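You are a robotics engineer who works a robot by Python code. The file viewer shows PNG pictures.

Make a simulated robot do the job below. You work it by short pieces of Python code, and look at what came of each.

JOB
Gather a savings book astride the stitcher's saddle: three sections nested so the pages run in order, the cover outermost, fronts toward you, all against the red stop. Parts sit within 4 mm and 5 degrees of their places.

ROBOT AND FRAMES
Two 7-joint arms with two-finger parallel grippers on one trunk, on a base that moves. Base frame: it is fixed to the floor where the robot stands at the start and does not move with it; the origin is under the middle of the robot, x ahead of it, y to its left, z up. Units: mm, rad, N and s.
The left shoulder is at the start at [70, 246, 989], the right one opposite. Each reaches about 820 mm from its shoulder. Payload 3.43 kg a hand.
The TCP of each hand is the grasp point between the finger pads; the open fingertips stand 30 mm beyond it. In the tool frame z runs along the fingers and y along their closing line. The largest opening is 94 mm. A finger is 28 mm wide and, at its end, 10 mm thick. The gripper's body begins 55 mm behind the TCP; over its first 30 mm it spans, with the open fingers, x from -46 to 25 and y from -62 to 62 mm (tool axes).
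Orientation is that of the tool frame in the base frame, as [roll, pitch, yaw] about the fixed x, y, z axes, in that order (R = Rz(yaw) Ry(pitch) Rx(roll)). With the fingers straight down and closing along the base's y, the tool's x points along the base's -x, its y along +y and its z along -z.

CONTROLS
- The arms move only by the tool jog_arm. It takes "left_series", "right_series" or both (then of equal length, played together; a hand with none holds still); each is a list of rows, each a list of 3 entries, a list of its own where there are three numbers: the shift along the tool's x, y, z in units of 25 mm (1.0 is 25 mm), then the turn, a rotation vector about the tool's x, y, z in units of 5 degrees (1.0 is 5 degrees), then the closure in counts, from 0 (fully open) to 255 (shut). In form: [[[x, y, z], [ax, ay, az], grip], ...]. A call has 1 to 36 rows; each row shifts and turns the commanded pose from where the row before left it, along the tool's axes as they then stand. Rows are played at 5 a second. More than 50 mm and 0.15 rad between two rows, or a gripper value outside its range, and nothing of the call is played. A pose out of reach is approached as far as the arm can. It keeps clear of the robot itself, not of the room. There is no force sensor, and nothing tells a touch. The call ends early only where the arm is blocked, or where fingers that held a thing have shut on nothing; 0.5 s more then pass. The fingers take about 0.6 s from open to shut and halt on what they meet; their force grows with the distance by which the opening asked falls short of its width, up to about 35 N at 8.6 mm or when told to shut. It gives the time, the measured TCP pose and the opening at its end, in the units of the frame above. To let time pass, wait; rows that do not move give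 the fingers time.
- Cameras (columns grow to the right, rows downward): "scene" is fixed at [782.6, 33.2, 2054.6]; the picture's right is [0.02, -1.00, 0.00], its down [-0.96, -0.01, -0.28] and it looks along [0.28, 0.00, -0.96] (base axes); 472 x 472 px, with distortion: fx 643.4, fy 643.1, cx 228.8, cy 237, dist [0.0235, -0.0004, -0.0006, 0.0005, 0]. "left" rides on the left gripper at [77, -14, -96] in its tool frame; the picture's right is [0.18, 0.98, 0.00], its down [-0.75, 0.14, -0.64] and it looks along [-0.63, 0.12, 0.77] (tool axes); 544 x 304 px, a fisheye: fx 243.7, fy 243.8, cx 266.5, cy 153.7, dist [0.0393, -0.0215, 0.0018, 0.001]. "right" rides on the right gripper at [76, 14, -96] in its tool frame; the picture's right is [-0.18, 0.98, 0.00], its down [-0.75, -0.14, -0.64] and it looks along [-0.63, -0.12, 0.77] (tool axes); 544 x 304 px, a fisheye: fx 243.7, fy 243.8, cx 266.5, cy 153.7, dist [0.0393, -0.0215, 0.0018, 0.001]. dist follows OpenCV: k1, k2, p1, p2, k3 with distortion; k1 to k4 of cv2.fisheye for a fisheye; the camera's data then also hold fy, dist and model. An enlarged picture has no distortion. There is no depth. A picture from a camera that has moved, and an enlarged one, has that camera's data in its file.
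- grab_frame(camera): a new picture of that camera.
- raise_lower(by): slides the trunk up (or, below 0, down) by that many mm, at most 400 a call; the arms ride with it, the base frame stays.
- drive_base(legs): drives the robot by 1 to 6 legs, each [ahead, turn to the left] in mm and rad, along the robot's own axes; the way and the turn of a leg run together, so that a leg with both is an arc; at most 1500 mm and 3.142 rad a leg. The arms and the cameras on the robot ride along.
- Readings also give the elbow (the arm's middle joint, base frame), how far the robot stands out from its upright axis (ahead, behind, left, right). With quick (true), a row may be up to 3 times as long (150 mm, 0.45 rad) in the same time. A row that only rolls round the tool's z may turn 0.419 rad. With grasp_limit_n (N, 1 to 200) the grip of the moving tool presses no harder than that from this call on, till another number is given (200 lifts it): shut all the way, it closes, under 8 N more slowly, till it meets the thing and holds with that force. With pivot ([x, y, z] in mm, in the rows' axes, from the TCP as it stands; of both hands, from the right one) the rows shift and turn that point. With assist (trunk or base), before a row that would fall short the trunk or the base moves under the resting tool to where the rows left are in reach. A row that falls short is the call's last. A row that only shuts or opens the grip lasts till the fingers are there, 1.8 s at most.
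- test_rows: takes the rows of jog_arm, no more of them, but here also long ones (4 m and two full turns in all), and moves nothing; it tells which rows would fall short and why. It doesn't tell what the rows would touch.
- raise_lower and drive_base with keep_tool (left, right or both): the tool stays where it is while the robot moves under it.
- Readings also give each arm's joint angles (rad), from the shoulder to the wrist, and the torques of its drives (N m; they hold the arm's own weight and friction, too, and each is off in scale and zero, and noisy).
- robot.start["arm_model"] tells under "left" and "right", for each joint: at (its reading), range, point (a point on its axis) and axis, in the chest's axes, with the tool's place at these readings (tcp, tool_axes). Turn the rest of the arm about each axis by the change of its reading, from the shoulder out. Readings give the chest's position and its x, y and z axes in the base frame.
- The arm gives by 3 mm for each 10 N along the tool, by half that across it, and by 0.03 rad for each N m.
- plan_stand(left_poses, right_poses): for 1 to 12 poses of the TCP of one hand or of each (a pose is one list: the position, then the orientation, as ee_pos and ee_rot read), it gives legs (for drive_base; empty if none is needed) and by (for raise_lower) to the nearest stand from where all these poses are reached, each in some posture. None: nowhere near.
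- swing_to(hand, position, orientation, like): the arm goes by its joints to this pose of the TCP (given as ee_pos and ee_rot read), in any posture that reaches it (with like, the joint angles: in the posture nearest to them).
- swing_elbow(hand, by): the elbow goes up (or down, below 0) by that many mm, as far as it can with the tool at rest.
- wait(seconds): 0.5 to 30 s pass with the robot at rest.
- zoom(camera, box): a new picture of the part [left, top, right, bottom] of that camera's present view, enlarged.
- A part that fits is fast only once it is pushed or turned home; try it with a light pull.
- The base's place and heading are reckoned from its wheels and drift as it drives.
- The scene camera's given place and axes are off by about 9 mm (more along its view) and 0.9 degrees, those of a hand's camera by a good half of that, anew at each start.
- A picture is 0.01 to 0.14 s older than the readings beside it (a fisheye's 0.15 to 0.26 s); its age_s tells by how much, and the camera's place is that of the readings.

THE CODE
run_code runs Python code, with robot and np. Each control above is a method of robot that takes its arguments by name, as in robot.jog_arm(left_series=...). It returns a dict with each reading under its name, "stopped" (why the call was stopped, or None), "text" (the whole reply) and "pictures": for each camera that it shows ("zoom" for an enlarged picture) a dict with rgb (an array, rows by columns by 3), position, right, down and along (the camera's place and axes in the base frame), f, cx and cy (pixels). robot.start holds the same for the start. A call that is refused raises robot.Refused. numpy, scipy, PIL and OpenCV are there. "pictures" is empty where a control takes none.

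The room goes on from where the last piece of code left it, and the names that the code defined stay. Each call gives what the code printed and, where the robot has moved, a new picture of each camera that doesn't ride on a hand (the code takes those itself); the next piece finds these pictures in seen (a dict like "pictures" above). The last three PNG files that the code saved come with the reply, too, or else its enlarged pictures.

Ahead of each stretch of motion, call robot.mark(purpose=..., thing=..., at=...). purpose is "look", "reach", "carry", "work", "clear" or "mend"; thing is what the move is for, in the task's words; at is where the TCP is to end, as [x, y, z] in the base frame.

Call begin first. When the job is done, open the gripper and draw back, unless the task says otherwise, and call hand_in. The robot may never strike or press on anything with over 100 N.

Request:
begin()

```text
The code runs in /workdir/runs/start0.
time: 0.0
left_ee_pos: [530.3, 140.4, 1190.0]
left_ee_rot: [3.14, 0.0, 3.141]
left_width: 93.8
left_joint angles: [2.585, -0.049, 0.403, 0.616, 0.899, -2.625, 1.379]
left_joint torques: [14.57, 2.92, 0.78, -6.53, -0.45, 0.29, -0.09]
left_elbow: [245.4, 221.7, 1218.8]
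right_ee_pos: [502.1, -305.6, 1201.1]
right_ee_rot: [3.141, -0.002, -3.14]
right_width: 93.8
right_joint angles: [2.737, 0.314, 0.436, 0.857, 1.597, 2.602, 2.187]
right_joint torques: [13.33, -3.32, 2.25, -5.34, 0.02, 0.0, -0.13]
right_elbow: [205.9, -325.5, 1235.4]
trunk travel left (down, up): [-569.0, 271.0]
robot x, y, heading: [2.7, 0.3, -0.002]
stands out: [581.0, 272.0, 309.0, 393.0]
chest position: [0.2, 0.5, 988.0]
chest axes: [[1.0, 0.0, -0.0001], [0.0, 1.0, 0.0001], [0.0001, -0.0001, 1.0]]
at 0 s; pictures: scene
```

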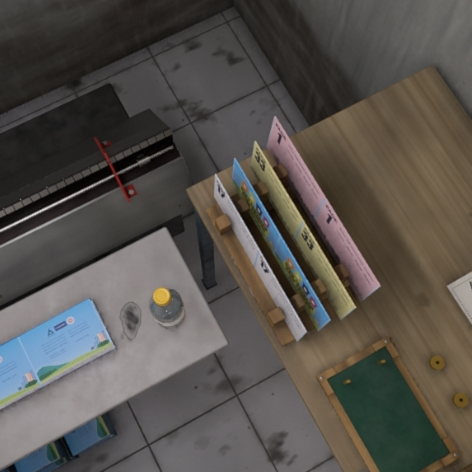

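```python
from PIL import Image
import cv2, json
print(robot.start.keys())
print(robot.start['text'])
print(json.dumps(robot.start['arm_model'],default=str))
def save(p,name,scale=1):
    im=Image.fromarray(p['rgb'])
    if scale!=1: im=im.resize((int(im.width*scale),int(im.height*scale)),Image.LANCZOS)
    im.save(name)
r=robot.grab_frame(camera='left'); L0=r['pictures']['left']; save(L0,'l.png',2)
r=robot.grab_frame(camera='right'); R0=r['pictures']['right']; save(R0,'r.png',2)
r=robot.grab_frame(camera='scene'); S0=r['pictures']['scene']; save(S0,'s.png',2)
for p in (L0,R0,S0): print({k:v for k,v in p.items() if k!='rgb'})
```

```text
dict_keys(['stopped', 'text', 'time', 'left_ee_pos', 'left_ee_rot', 'left_width', 'left_joint angles', 'left_joint torques', 'left_elbow', 'right_ee_pos', 'right_ee_rot', 'right_width', 'right_joint angles', 'right_joint torques', 'right_elbow', 'trunk travel left (down, up)', 'robot x, y, heading', 'stands out', 'chest position', 'chest axes', 'pictures', 'arm_model'])
time: 0.0
left_ee_pos: [530.3, 140.4, 1190.0]
left_ee_rot: [3.14, 0.0, 3.141]
left_width: 93.8
left_joint angles: [2.585, -0.049, 0.403, 0.616, 0.899, -2.625, 1.379]
left_joint torques: [14.57, 2.92, 0.78, -6.53, -0.45, 0.29, -0.09]
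left_elbow: [245.4, 221.7, 1218.8]
right_ee_pos: [502.1, -305.6, 1201.1]
right_ee_rot: [3.141, -0.002, -3.14]
right_width: 93.8
right_joint angles: [2.737, 0.314, 0.436, 0.857, 1.597, 2.602, 2.187]
right_joint torques: [13.33, -3.32, 2.25, -5.34, 0.02, 0.0, -0.13]
right_elbow: [205.9, -325.5, 1235.4]
trunk travel left (down, up): [-569.0, 271.0]
robot x, y, heading: [2.7, 0.3, -0.002]
stands out: [581.0, 272.0, 309.0, 393.0]
chest position: [0.2, 0.5, 988.0]
chest axes: [[1.0, 0.0, -0.0001], [0.0, 1.0, 0.0001], [0.0001, -0.0001, 1.0]]
{"left": {"at": [2.58483, -0.04852, 0.40247, 0.61523, 0.89867, -2.62498, 1.37829], "range": [[-1.15192, 2.96706], [-0.40143, 2.56563], [-2.56563, 2.56563], [0.03491, 2.51327], [-2.86234, 2.86234], [-2.86234, 2.86234], [-3.00197, 3.00197]], "point": [[69.9, 177.1, 0.1], [69.9, 246.4, 0.1], [115.7, 242.2, 73.7], [245.5, 220.7, 230.7], [329.6, 201.0, 300.5], [528.9, 140.6, 392.1], [528.9, 140.6, 337.1]], "axis": [[0.0, -1.0, 0.0001], [-0.8491, 0.0, 0.5283], [-0.5276, 0.0484, -0.8481], [0.3561, 0.919, -0.1691], [-0.876, 0.2653, -0.4028], [-0.8506, -0.1653, 0.4992], [-0.0011, 0.0, 1.0]], "slides": [false, false, false, false, false, false, false], "tcp": [529.1, 140.6, 202.1], "tool_axes": [[-1.0, 0.0005, -0.0011], [0.0005, 1.0, 0.0], [0.0011, 0.0, -1.0]]}, "right": {"at": [2.73615, 0.31364, 0.43686, 0.85661, 1.59733, 2.60159, 2.18742], "range": [[-1.15192, 2.96706], [-0.40143, 2.56563], [-2.56563, 2.56563], [0.03491, 2.51327], [-2.86234, 2.86234], [-2.86234, 2.86234], [-3.00197, 3.00197]], "point": [[69.9, -177.0, 0.1], [69.9, -246.2, 0.1], [102.4, -273.0, 76.0], [204.7, -323.6, 246.2], [293.7, -327.4, 312.5], [501.5, -304.2, 401.9], [501.5, -304.2, 346.9]], "axis": [[0.0, -1.0, 0.0001], [0.919, 0.0, -0.3942], [0.375, -0.3085, 0.8742], [-0.2786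, 0.8619, 0.4237], [0.9137, 0.102, 0.3933], [0.7067, 0.5007, -0.4999], [0.0004, 0.0, -1.0]], "slides": [false, false, false, false, false, false, false], "tcp": [501.6, -304.2, 211.9], "tool_axes": [[-1.0, 0.0, -0.0004], [0.0, 1.0, 0.0], [0.0004, 0.0, -1.0]]}}
{'position': array([ 453.4,  126.1, 1286.5]), 'right': array([-1.834e-01,  9.830e-01, -2.000e-04]), 'down': array([0.7533, 0.1407, 0.6423]), 'along': array([ 0.6315,  0.1177, -0.7664]), 'f': 243.7, 'cx': 266.5, 'cy': 153.7, 'fy': 243.8, 'dist': array([ 0.0393, -0.0215,  0.0018,  0.001 ]), 'model': 'fisheye', 'age_s': 0.209}
{'position': array([ 425.6, -289.9, 1297.3]), 'right': array([1.836e-01, 9.830e-01, 4.000e-04]), 'down': array([ 0.7531, -0.141 ,  0.6426]), 'along': array([ 0.6318, -0.1177, -0.7662]), 'f': 243.7, 'cx': 266.5, 'cy': 153.7, 'fy': 243.8, 'dist': array([ 0.0393, -0.0215,  0.0018,  0.001 ]), 'model': 'fisheye', 'age_s': 0.251}
{'position': array([ 782.6,   33.2, 2054.6]), 'right': array([ 0.0156, -0.9999,  0.    ]), 'down': array([-0.9597, -0.0149, -0.2807]), 'along': array([ 0.2807,  0.0044, -0.9598]), 'f': 643.4, 'cx': 228.8, 'cy': 237.0, 'fy': 643.1, 'dist': array([ 0.0235, -0.0004, -0.0006,  0.0005,  0.    ]), 'model': 'radial', 'age_s': 0.015}
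at 0 s; pictures: l.png, r.png, s.png
```

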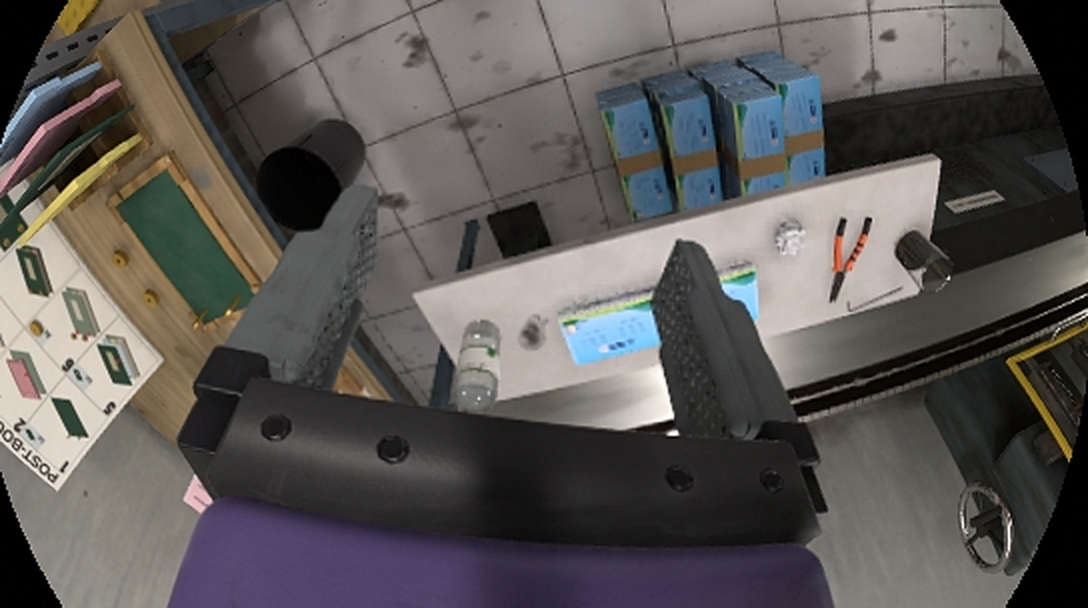

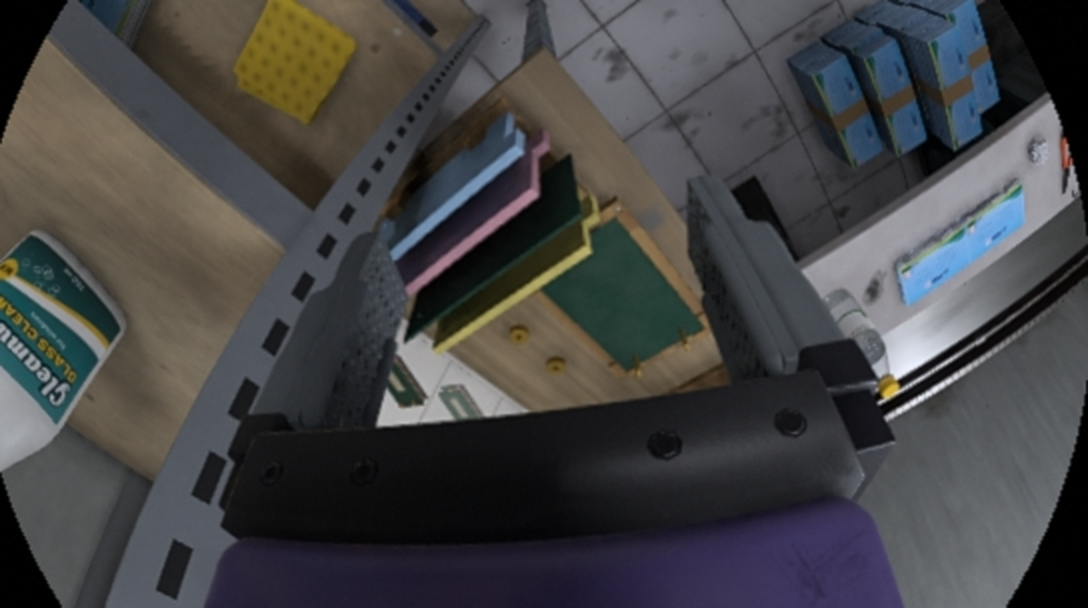

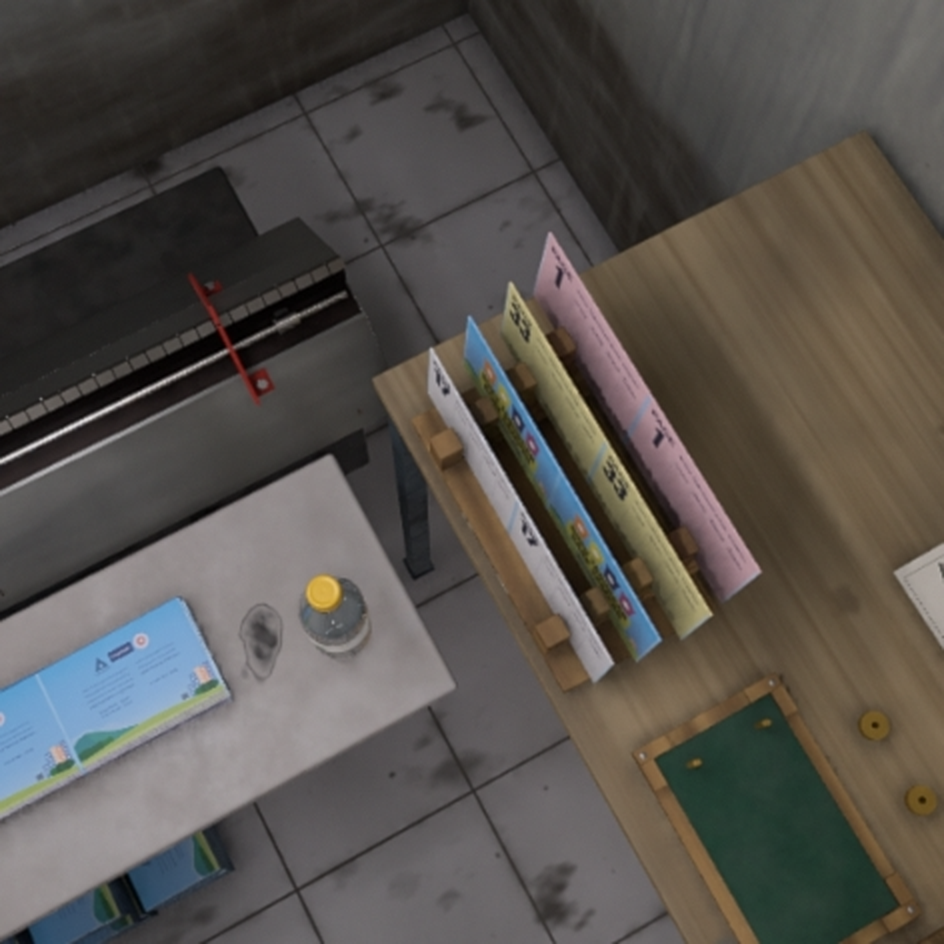

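```python
def zoom(cam,box,name=None):
    r=robot.zoom(camera=cam,box=list(box)); p=r['pictures']['zoom']
    if name: save(p,name, 1 if p['rgb'].shape[1]>800 else 2)
    return p
Z1=zoom('scene',[190,100,400,360],'z1.png')
Z2=zoom('scene',[0,90,200,290],'z2.png')
Z3=zoom('scene',[200,110,310,220],'z3.png')
print(Z1['rgb'].shape,{k:v for k,v in Z1.items() if k!='rgb'})
```

```text
(472, 472, 3) {'position': array([ 782.6,   33.2, 2054.6]), 'right': array([ 0.0156, -0.9999,  0.    ]), 'down': array([-0.9597, -0.0149, -0.2807]), 'along': array([ 0.2807,  0.0044, -0.9598]), 'f': 1168.8, 'cx': 116.1, 'cy': 248.4, 'age_s': 0.015}
at 0 s; pictures: z1.png, z2.png, z3.png
```

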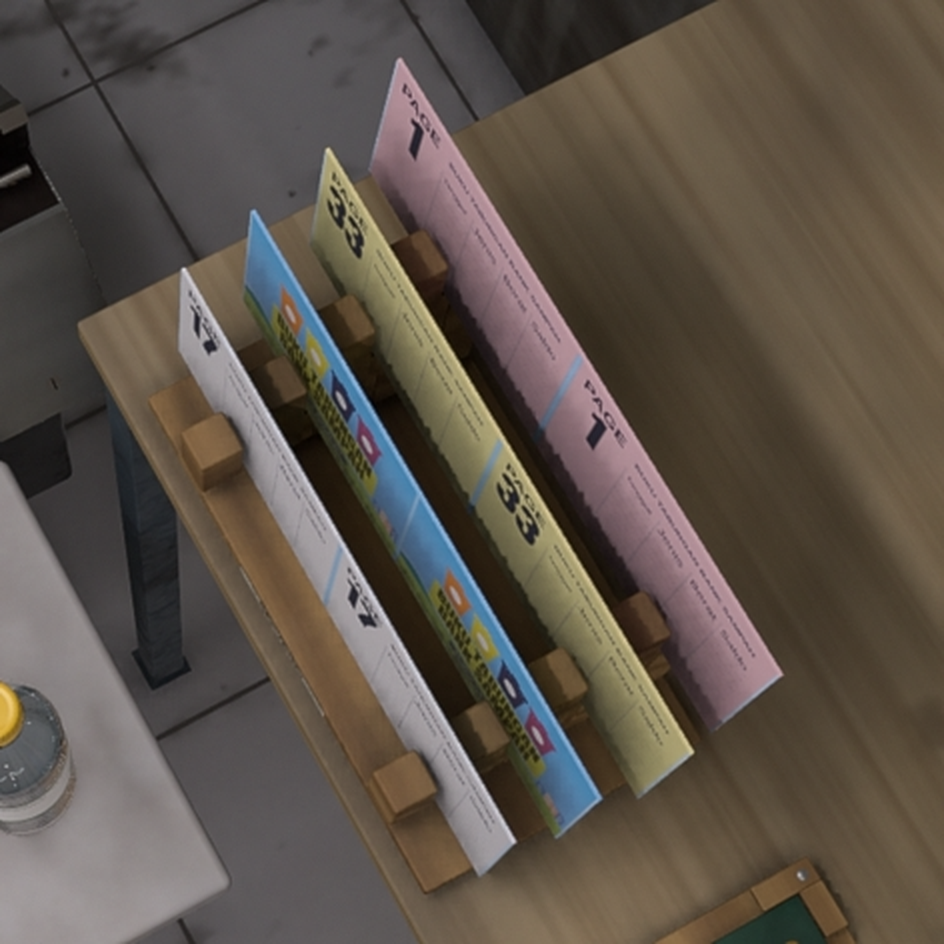

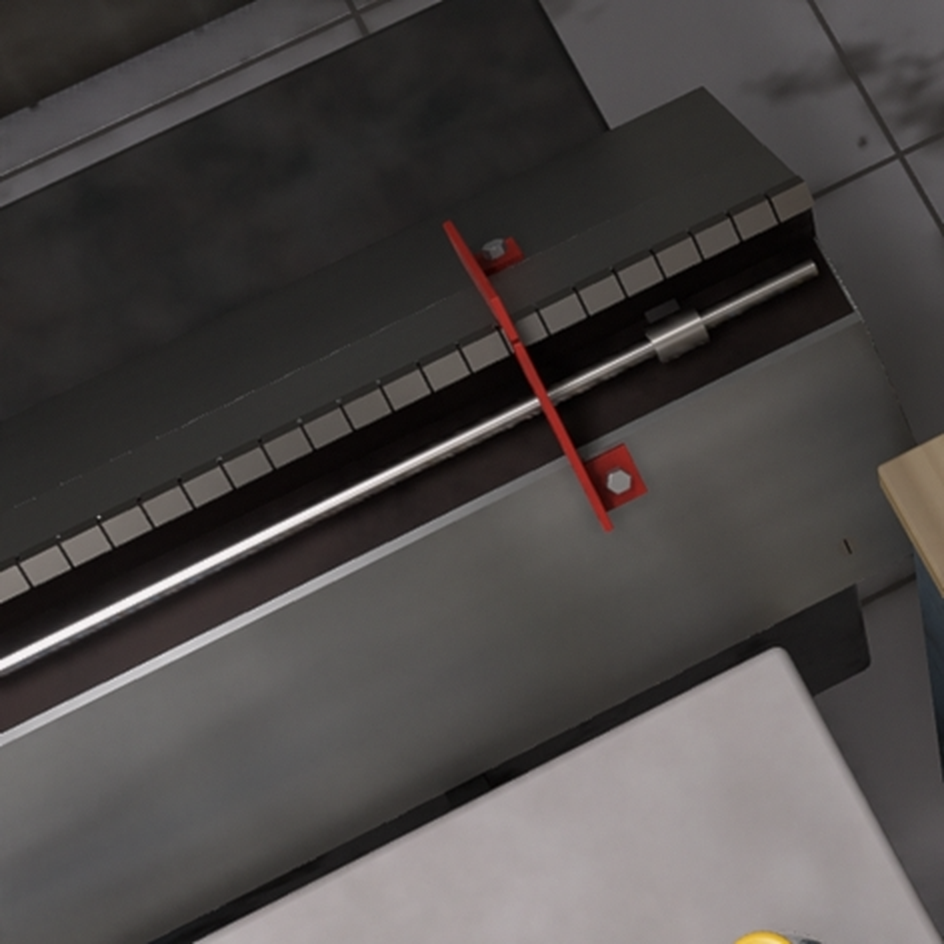

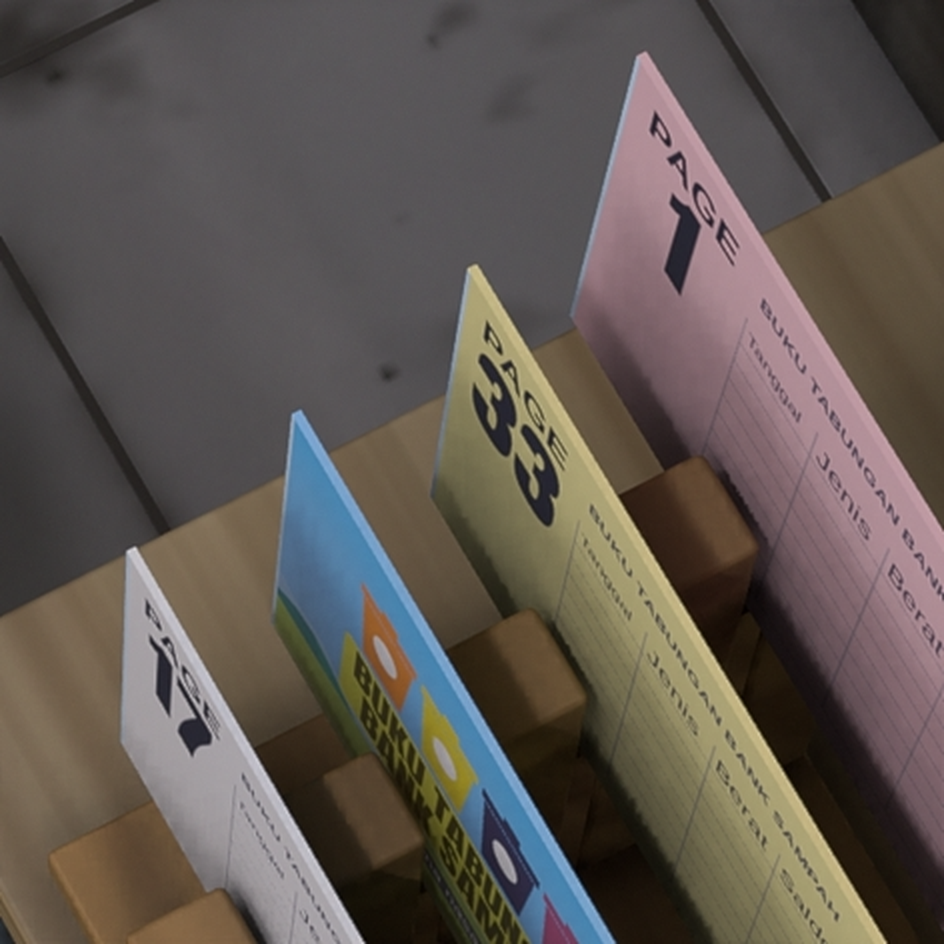

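```python
Z4=zoom('scene',[265,245,385,365],'z1.png')
Z5=zoom('left',[340,120,544,304],'z2.png')
Z6=zoom('right',[400,40,544,240],'z3.png')
```

```text
at 0 s; pictures: z1.png, z2.png, z3.png
```

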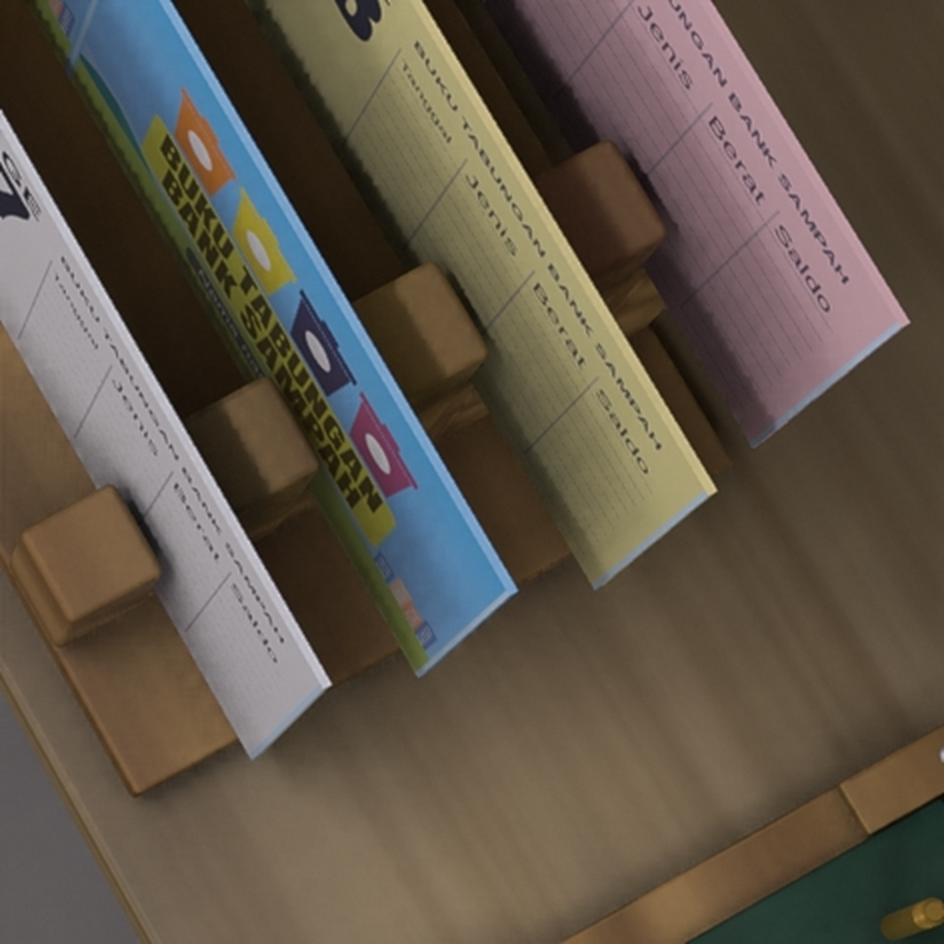

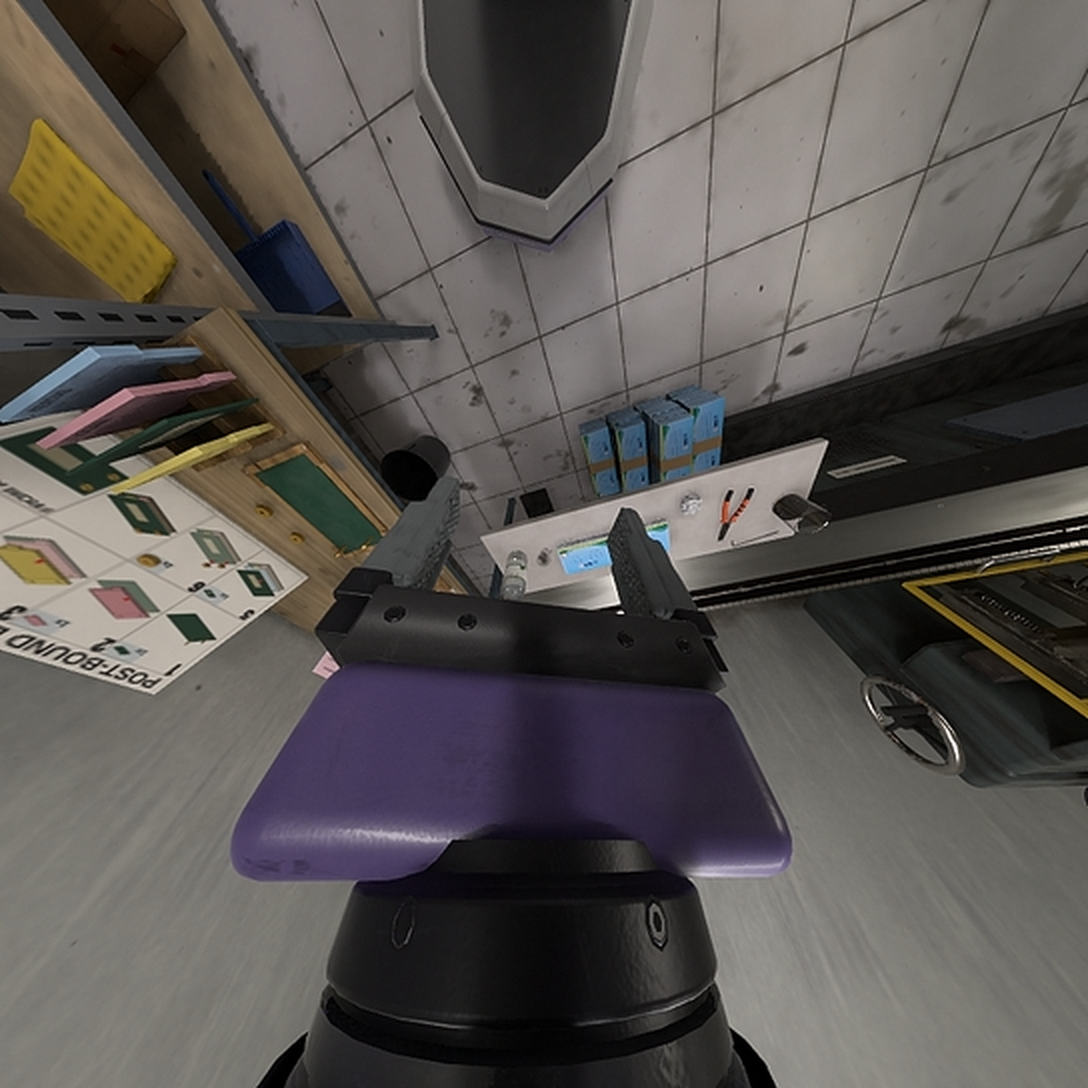

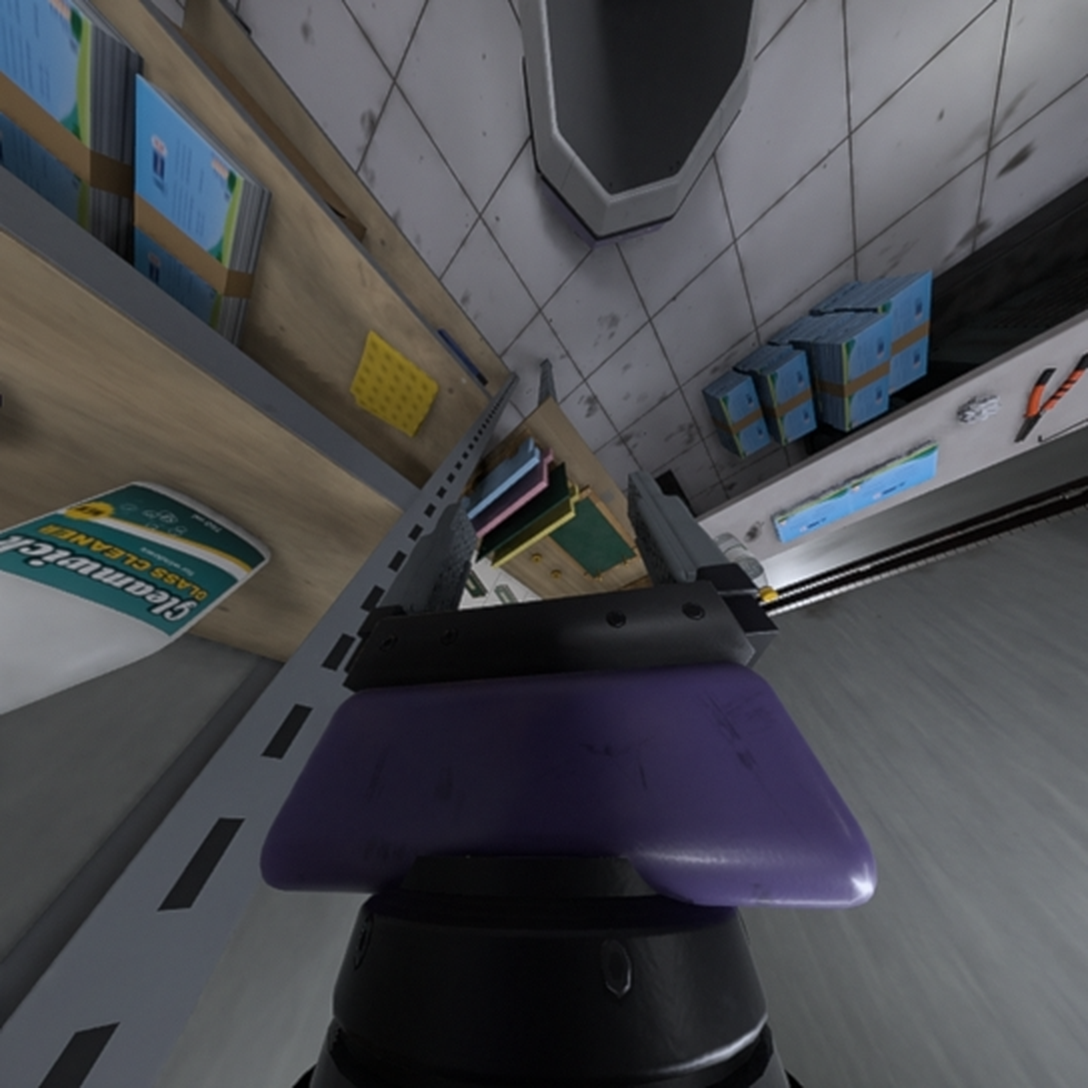

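```python
for p in (Z5,Z6): print(p['rgb'].shape,{k:v for k,v in p.items() if k!='rgb'})
Z7=zoom('left',[350,130,480,230],'z1.png');print({k:v for k,v in Z7.items() if k!='rgb'})
Z8=zoom('scene',[120,100,200,180],'z2.png')
Z9=zoom('scene',[75,125,155,205],'z3.png')
```

```text
(544, 544, 3) {'position': array([ 453.4,  126.1, 1286.5]), 'right': array([-1.834e-01,  9.830e-01, -2.000e-04]), 'down': array([0.7533, 0.1407, 0.6423]), 'along': array([ 0.6315,  0.1177, -0.7664]), 'f': 126.8, 'cx': 271.8, 'cy': 271.8, 'age_s': 0.209}
(544, 544, 3) {'position': array([ 425.6, -289.9, 1297.3]), 'right': array([1.836e-01, 9.830e-01, 4.000e-04]), 'down': array([ 0.7531, -0.141 ,  0.6426]), 'along': array([ 0.6318, -0.1177, -0.7662]), 'f': 126.8, 'cx': 271.8, 'cy': 271.8, 'age_s': 0.251}
{'position': array([ 453.4,  126.1, 1286.5]), 'right': array([-1.834e-01,  9.830e-01, -2.000e-04]), 'down': array([0.7533, 0.1407, 0.6423]), 'along': array([ 0.6315,  0.1177, -0.7664]), 'f': 631.1, 'cx': -224.8, 'cy': 175.4, 'age_s': 0.209}
at 0 s; pictures: z1.png, z2.png, z3.png
```

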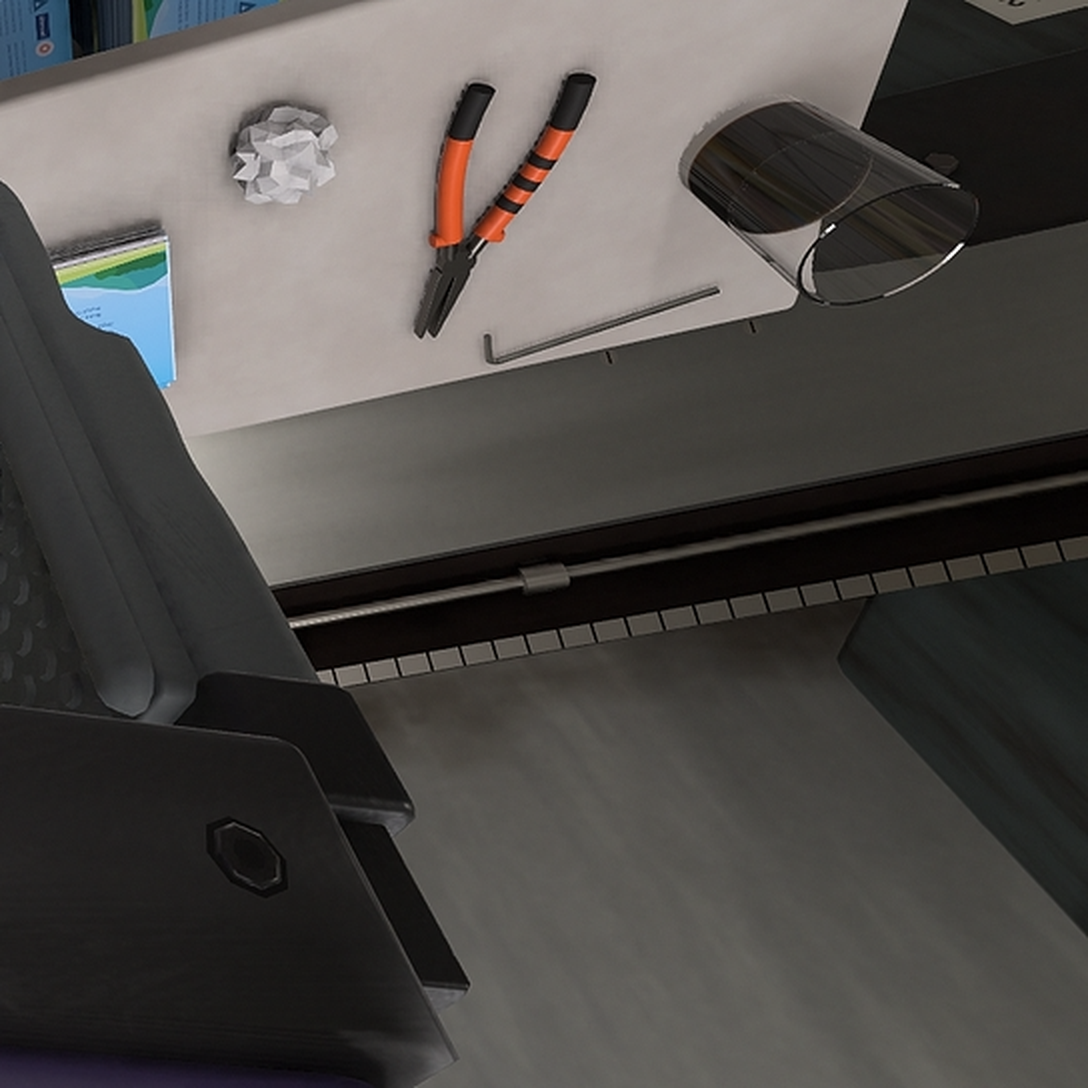

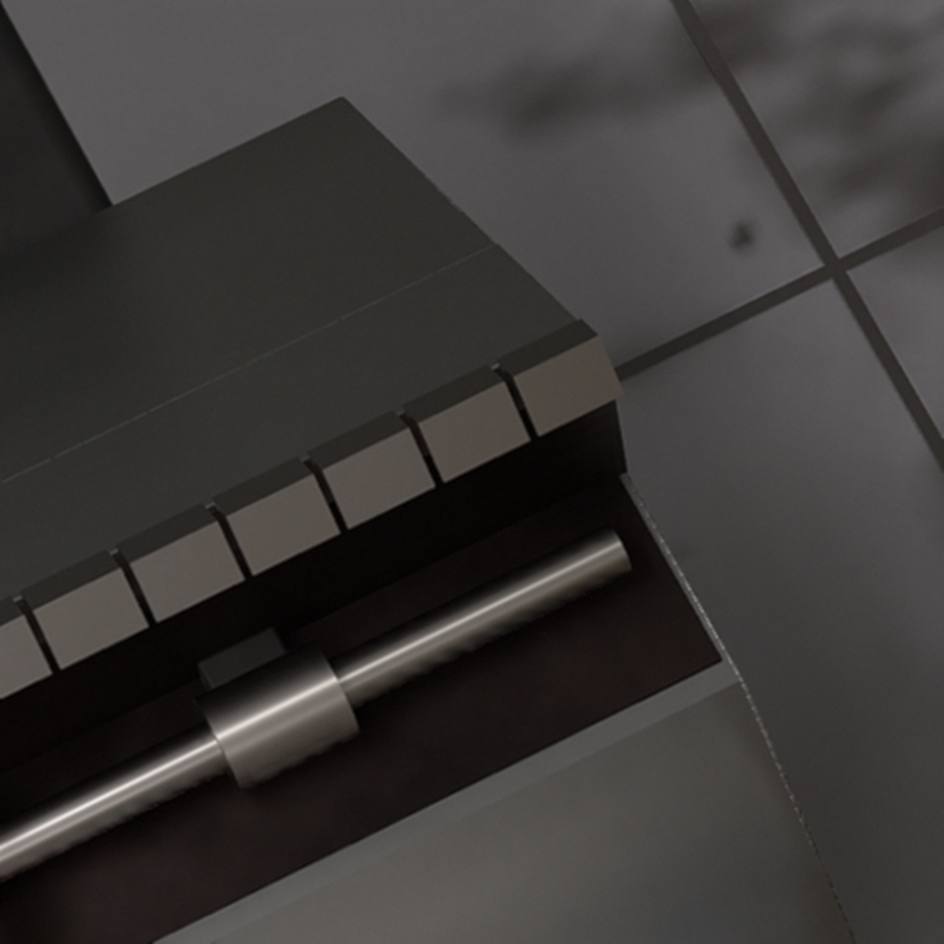

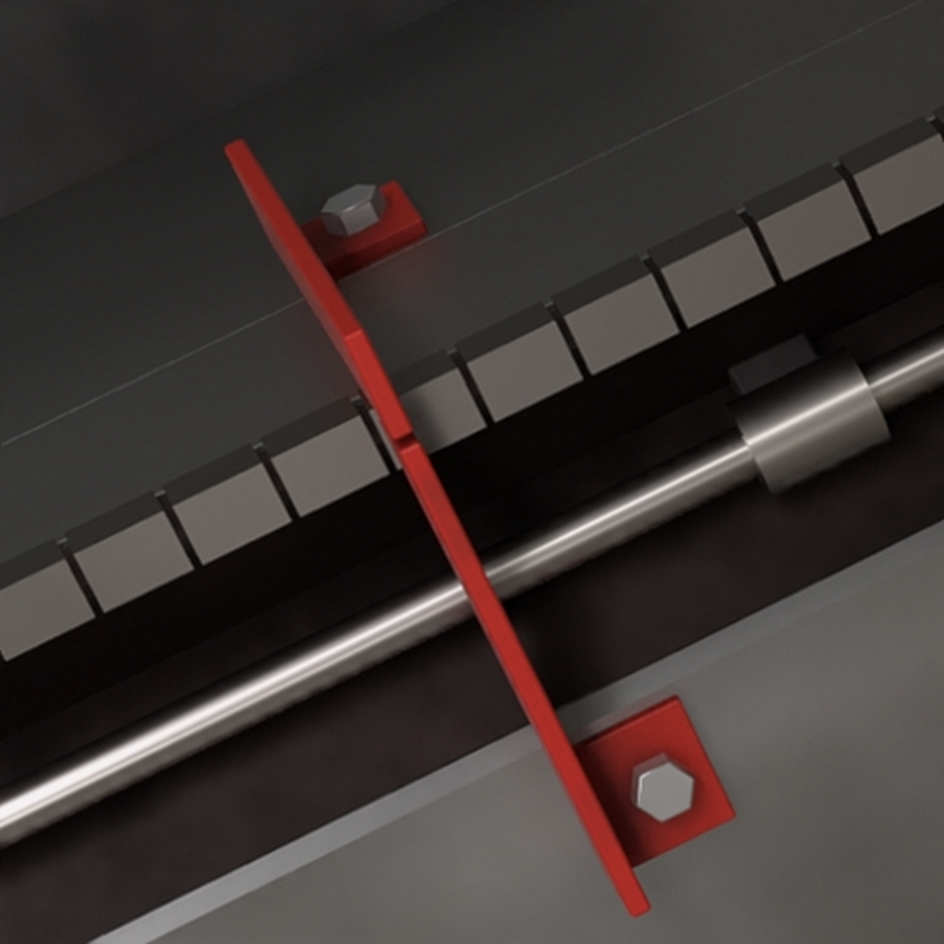

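```python
from scipy.spatial.transform import Rotation as Rot
np.set_printoptions(precision=1,suppress=True,linewidth=150)
def axes(p):
    M=np.array([p['right'],p['down'],p['along']],float).T
    U,_,Vt=np.linalg.svd(M); return U@Vt
def Kof(p): return np.array([[p['f'],0,p['cx']],[0,p.get('fy',p['f']),p['cy']],[0,0,1.]])
def ray(p,u,v,s=1):
    u=(u+0.5)/s-0.5; v=(v+0.5)/s-0.5
    pt=np.array([[[u,v]]],float); K=Kof(p)
    if p.get('model')=='fisheye': x,y=cv2.fisheye.undistortPoints(pt,K,np.array(p['dist'],float))[0,0]
    elif p.get('model')=='radial': x,y=cv2.undistortPoints(pt,K,np.array(p['dist'],float))[0,0]
    else: x,y=(u-p['cx'])/p['f'],(v-p['cy'])/p['f']
    d=axes(p)@np.array([x,y,1.]); return np.array(p['position'],float),d/np.linalg.norm(d)
def proj(p,X,s=1):
    X=np.atleast_2d(np.array(X,float)); c=(X-p['position'])@axes(p); K=Kof(p)
    if p.get('model')=='fisheye':
        r=np.hypot(c[:,0],c[:,1]); th=np.arctan2(r,c[:,2]); k=p['dist']
        td=th*(1+k[0]*th**2+k[1]*th**4+k[2]*th**6+k[3]*th**8)
        uv=np.stack([K[0,0]*td*c[:,0]/r+K[0,2],K[1,1]*td*c[:,1]/r+K[1,2]],1)
    elif p.get('model')=='radial': uv=cv2.projectPoints(c,np.zeros(3),np.zeros(3),K,np.array(p['dist'],float))[0][:,0]
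    else: uv=np.stack([p['f']*c[:,0]/c[:,2]+p['cx'],p['f']*c[:,1]/c[:,2]+p['cy']],1)
    return (uv+0.5)*s-0.5
def tri(*rays):
    A=np.zeros((3,3));b=np.zeros(3)
    for o,d in rays:
        P=np.eye(3)-np.outer(d,d);A+=P;b+=P@o
    X=np.linalg.solve(A,b)
    return X,[round(float(np.linalg.norm(np.cross(X-o,d))),1) for o,d in rays]
def atz(r,z): o,d=r; return o+d*(z-o[2])/d[2]
print('table corner',tri(ray(S0,455,686,2),ray(L0,413,293,2),ray(R0,800,264,2)))
print('cap',tri(ray(S0,323,592,2),ray(R0,888,388,2)))
print('nut1',tri(ray(S0,875,725,2),ray(L0,151,297,2),ray(R0,556,365,2)))
print('nut2',tri(ray(S0,921,800,2),ray(L0,121,258,2),ray(R0,519,334,2)))
print('stain',tri(ray(S0,262,637,2),ray(L0,533,331,2),ray(R0,875,289,2)))
Za=zoom('left',[70,220,130,280],'z1.png')
Zb=zoom('right',[410,90,510,220],'z2.png')
Zc=zoom('left',[440,50,520,130],'z3.png')
for p in (Za,Zb,Zc): print(p['f'],p['cx'],p['cy'])
```

```text
table corner (array([927.1,  42.8, 709. ]), [20.1, 15.5, 29.8])
cap (array([1007.9,  157.6,  902.4]), [2.4, 2.4])
nut1 (array([ 900.2, -349. ,  845.7]), [1.1, 2.3, 1.9])
nut2 (array([ 834.9, -385.3,  845.6]), [0.7, 1.6, 1.6])
stain (array([993.7, 236.9, 695.1]), [8.4, 11.6, 4.4])
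1055.7 1215.3 -281.5
609.0 -401.2 266.4
560.1 -475.4 512.7
at 0 s; pictures: z1.png, z2.png, z3.png
```

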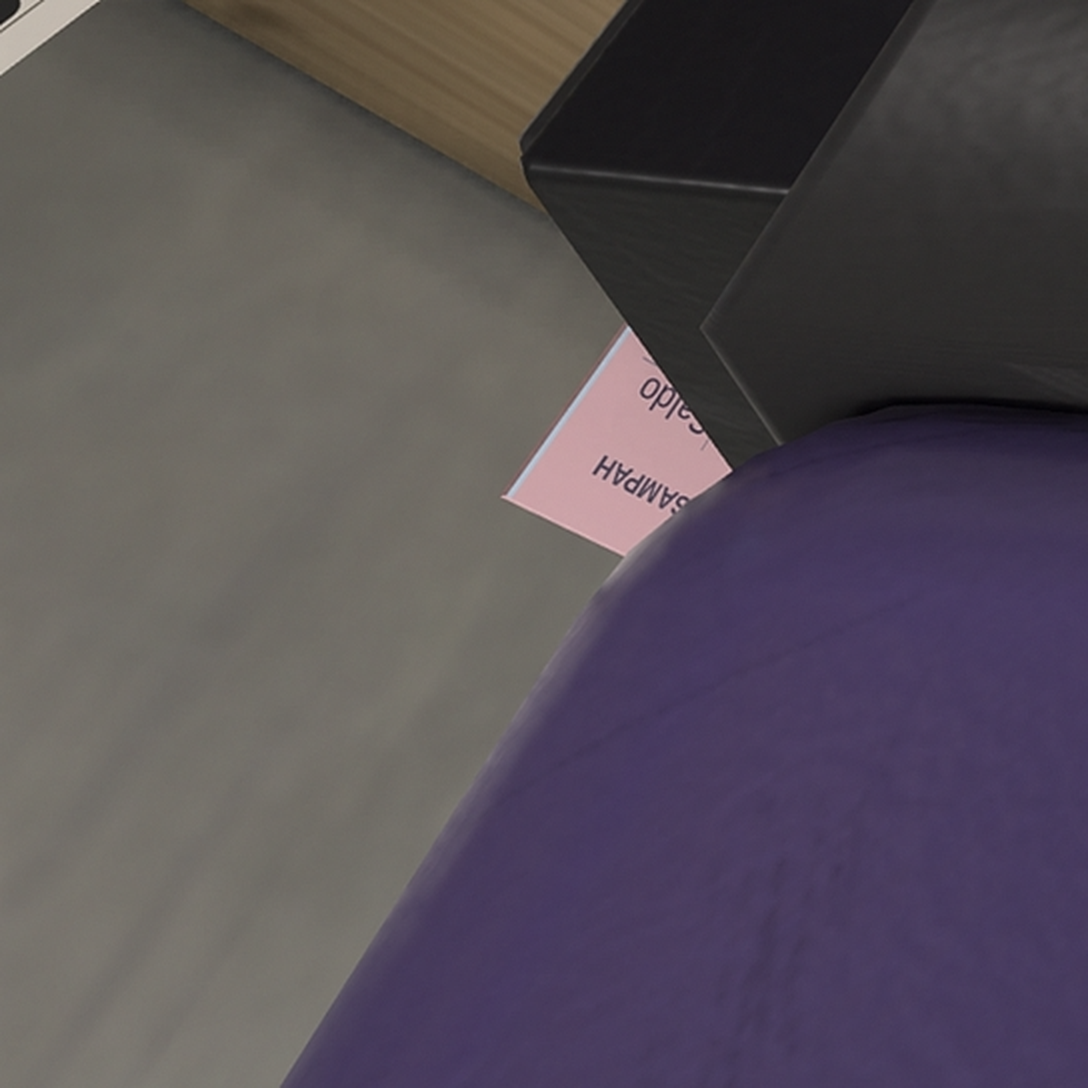

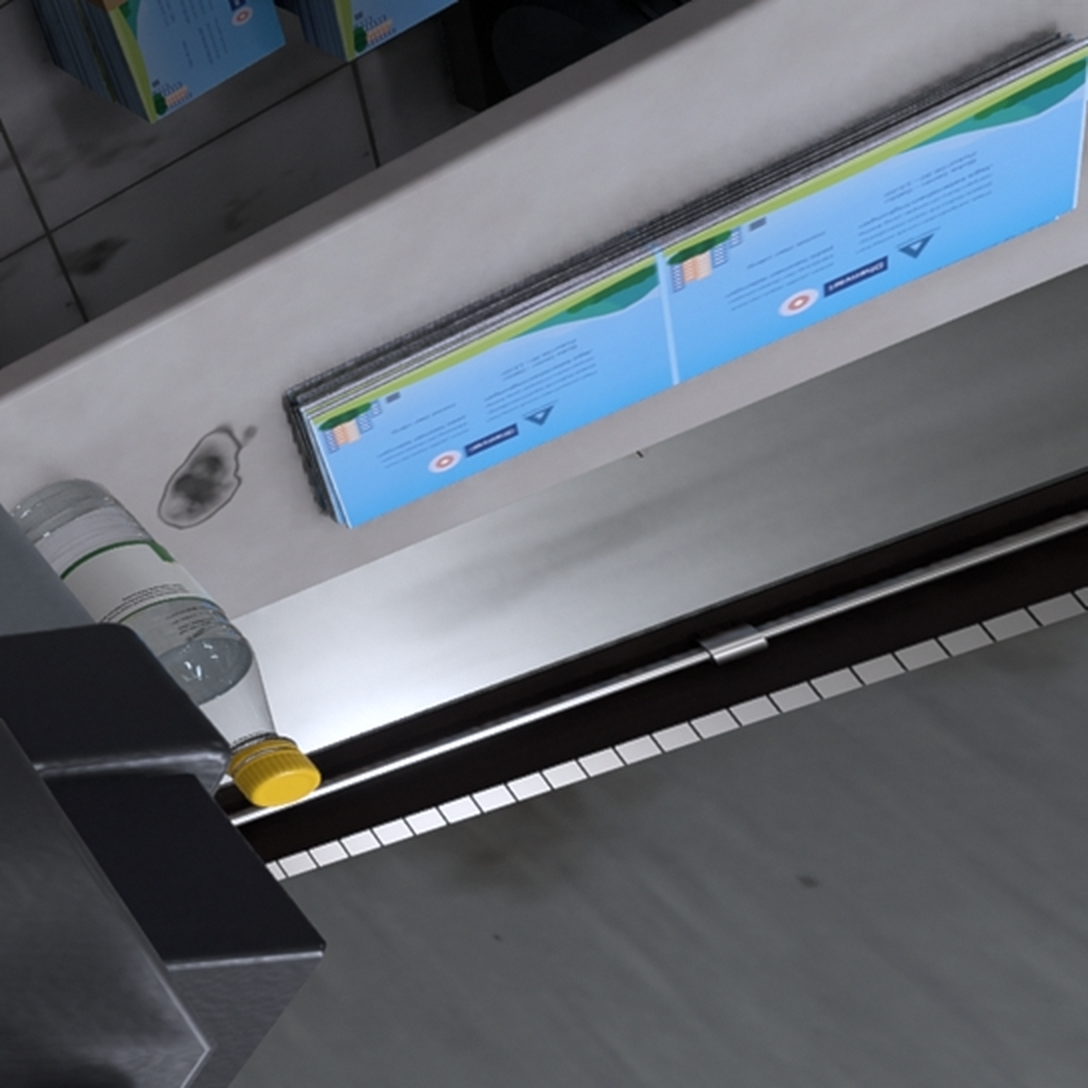

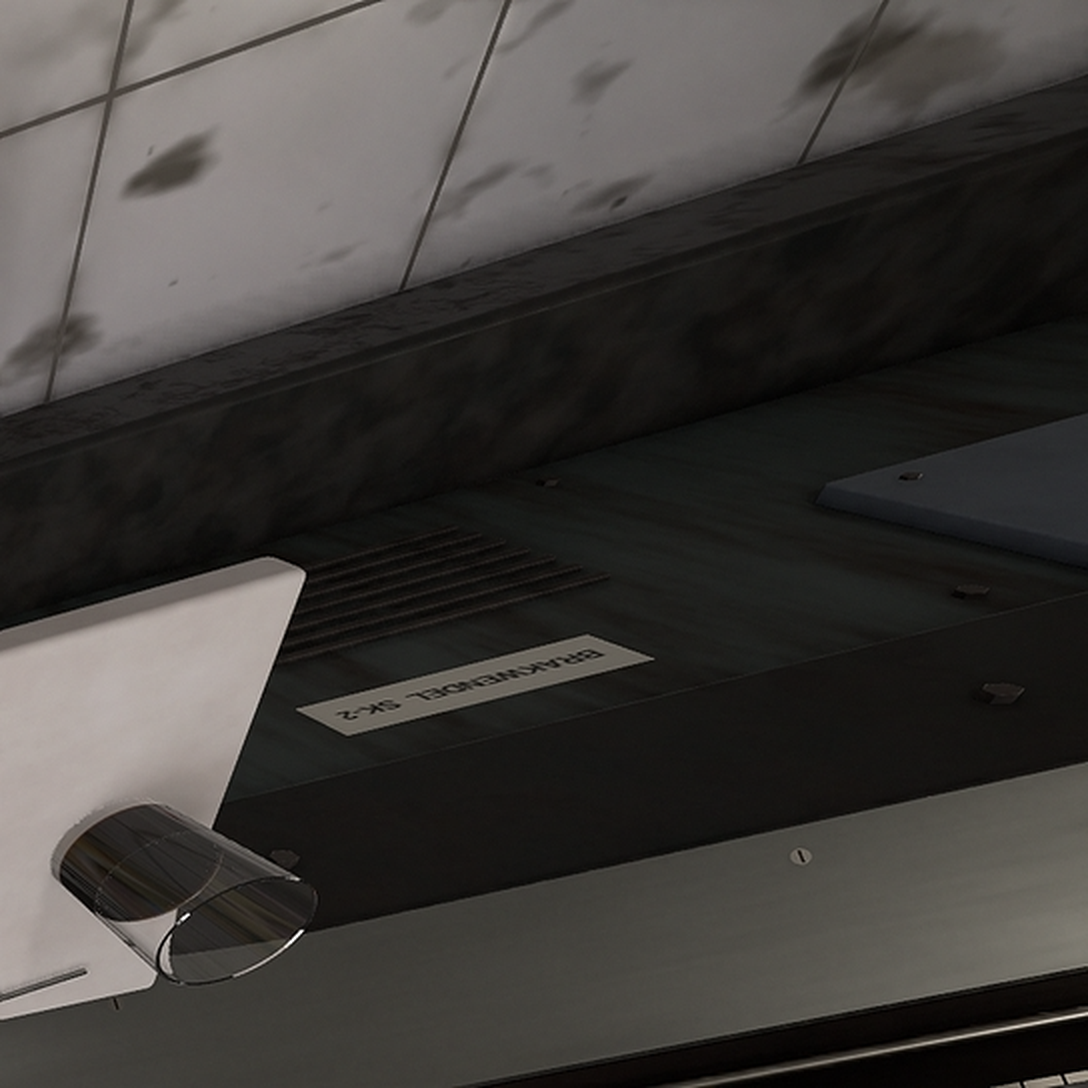

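```python
print('pink near corner',tri(ray(Z4,908,321,2),ray(Za,503,497,2)))
print('table corner',tri(ray(S0,455,686,2),ray(L0,413,293,2)))
print('stain',tri(ray(S0,262,637,2),ray(L0,533,331,2),ray(Zb,200,480,2)))
print('cap',tri(ray(S0,323,592,2),ray(Zb,282,787,2)))
def plane(p,a,b,s=2):
    o,d1=ray(p,*a,s);_,d2=ray(p,*b,s);n=np.cross(d1,d2);n/=np.linalg.norm(n);return n,n@o
def hit(r,pl): o,d=r;n,c=pl;return o+d*(c-n@o)/(n@d)
plR=plane(Zb,(290,877),(1085,614))
plL=plane(Z7,(350,686),(1085,563))
for pl in (plR,plL):
    print('ridge',hit(ray(Z8,598,337,2),pl),hit(ray(Z9,360,417,2),pl),hit(ray(Z2,2,574,2),pl))
for z in (1000,1010,1020):
    print(z)
    for n,a,b in [('w',(133,550),(329,684)),('b',(298,412),(515,590)),('y',(473,267),(714,490)),('p',(643,55),(907,321))]:
        A=atz(ray(Z3,*a,2),z);B=atz(ray(Z4,*b,2),z);print(n,A,B,np.linalg.norm(A-B),np.degrees(np.arctan2(*(A-B)[[1,0]])))
print('bench',atz(ray(S0,373,380,2),840),atz(ray(S0,690,942,2),840),atz(ray(S0,865,133,2),840),atz(ray(R0,545,52,2),840),atz(ray(L0,135,12,2),840))
print('table',[atz(ray(*a),720) for a in [(S0,455,686,2),(S0,332,455,2),(L0,940,157,2)]])
print('bundles',[tri(ray(Z5,*a,2),ray(Z6,*b,2)) for a,b in [((725,396),(932,272))]])
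print('base front',atz(ray(Z5,548,248,2),0),tri(ray(Z5,545,225,2),ray(Z6,606,236,2)),tri(ray(Z5,544,199,2),ray(Z6,614,193,2)))
print('bundle floor',atz(ray(Z5,581,423,2),0),atz(ray(Z5,698,386,2),0))
print('bin',atz(ray(L0,350,130,2),0), 'leg',atz(ray(Z5,436,332,2),0),atz(ray(Z6,545,362,2),0),'shelf leg',atz(ray(Z6,513,374,2),0))
print('wall corner',atz(ray(S0,468,14,2),0),atz(ray(S0,0,222,2),0),atz(ray(S0,615,250,2),0))
```

```text
pink near corner (array([ 991.7, -197.2, 1083.6]), [0.9, 0.9])
table corner (array([946.9,  32.1, 695.7]), [7.2, 7.2])
stain (array([995.1, 236.5, 693.6]), [8.6, 11.0, 2.8])
cap (array([1006.2,  156.7,  910.9]), [2.3, 2.3])
ridge [1392.6  167.7  791.9] [1316.9  302.5  791.9] [1199.2  511.6  791.9]
ridge [1400.8  169.5  775.1] [1322.8  305.5  777.7] [1202.5  515.4  781.9]
1000
w [1205.9   63.3 1000. ] [ 931.2  -91.9 1000. ] 315.4753971348244 29.461948770478323
b [1236.9   29.9 1000. ] [ 951.4 -131.1 1000. ] 327.7744447882464 29.427554782987862
y [1270.1   -6.  1000. ] [ 973.2 -173.6 1000. ] 340.8646948933696 29.43938735591655
p [1319.2  -41.6 1000. ] [1010.1 -216.  1000. ] 354.9045787770595 29.42966600873368
1010
w [1201.9   63.  1010. ] [ 929.8  -90.7 1010. ] 312.48397482176904 29.461948770478323
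b [1232.6   29.9 1010. ] [ 949.8 -129.6 1010. ] 324.6663996072463 29.42755478298787
y [1265.4   -5.7 1010. ] [ 971.4 -171.6 1010. ] 337.6325244506104 29.439387355916562
p [1314.1  -40.9 1010. ] [1008.  -213.6 1010. ] 351.53927839040057 29.429666008733665
1020
w [1197.8   62.7 1020. ] [ 928.4  -89.5 1020. ] 309.49255250871363 29.461948770478323
b [1228.3   30.  1020. ] [ 948.2 -128.  1020. ] 321.5583544262466 29.427554782987862
y [1260.8   -5.3 1020. ] [ 969.6 -169.7 1020. ] 334.4003540078515 29.43938735591655
p [1309.   -40.2 1020. ] [1005.8 -211.3 1020. ] 348.17397800374164 29.429666008733662
bench [1235.4  125.8  840. ] [ 709.1 -173.3  840. ] [1522.  -386.9  840. ] [ 508.3 -294.6  840. ] [ 507.3 -279.7  840. ]
table [array([945.6,  39. , 720. ]), array([1192.8,  176.5,  720. ]), array([515.6, 761.6, 720. ])]
bundles [(array([501.5, 761.7, 301.8]), [4.3, 4.3])]
base front [240.5  99.4   0. ] (array([ 121.5,   57.4, -498.4]), [27.6, 27.6]) (array([  68.6,   52.8, -329.5]), [2.9, 2.9])
bundle floor [747.2 358.1   0. ] [509.1 816.8   0. ]
bin [ 965.7 -304.5    0. ] leg [ 532.  -287.4    0. ] [ 522.4 -303.6    0. ] shelf leg [ 538.4 -445.6    0. ]
wall corner [2271.9   38.3    0. ] [1833.3  855.2    0. ] [1797.2 -225.6    0. ]
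at 0 s; pictures: none, as the robot has not moved
```

```python
TH=np.radians(29.43); U=np.array([np.cos(TH),np.sin(TH),0]); V=np.array([-np.sin(TH),np.cos(TH),0]); Zv=np.array([0,0,1.])
RM=np.array([U,V,Zv]).T
def room(X): return np.array(X,float)@RM
def base(u,v=None,z=None):
    return RM@np.array(u if v is None else [u,v,z],float)
def draw(p,polys,name,s=2,col=(255,0,0)):
    im=cv2.resize(p['rgb'],None,fx=s,fy=s,interpolation=cv2.INTER_CUBIC).copy()
    for P in polys:
        uv=proj(p,P,s)
        if len(uv)==1: cv2.circle(im,tuple(int(round(x)) for x in uv[0]),4,col,1)
        else: cv2.polylines(im,[np.round(uv*16).astype(np.int32)],False,col,1,cv2.LINE_AA,4)
    Image.fromarray(im).save(name)
a=np.linspace(-1.5,1.5,40)
circ=lambda z,r=272: np.stack([r*np.cos(a),r*np.sin(a),0*a+z],1)
draw(Z6,[circ(30),circ(300)],'z1.png')
print('card corner',room(tri(ray(S0,895,572,2),ray(L0,164,359,2))[0]))
print('yellow board',[ (room(t[0]),t[1]) for t in [tri(ray(Z5,110,490,2),ray(R0,437,350,2)),tri(ray(Z5,90,348,2),ray(R0,522,147,2))]])
print('pedal',room(atz(ray(L0,487,212,2),0)),room(atz(ray(L0,535,201,2),0)))
print('bin',room(atz(ray(L0,364,150,2),0)),room(atz(ray(L0,340,185,2),300)))
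Zd=zoom('left',[20,10,200,250],'z2.png')
Ze=zoom('scene',[200,230,300,330],'z3.png')
```

```text
card corner [ 722.5 -849.4  835.7]
yellow board [(array([ 421.6, -746.3,  964.9]), [0.8, 0.8]), (array([ 321.3, -550.4,  964. ]), [0.5, 0.5])]
pedal [1077.9 -472.5    0. ] [1090.1 -324.9    0. ]
bin [ 762.6 -730.4    0. ] [ 744.9 -683.4  300. ]
at 0 s; pictures: z1.png, z2.png, z3.png
```

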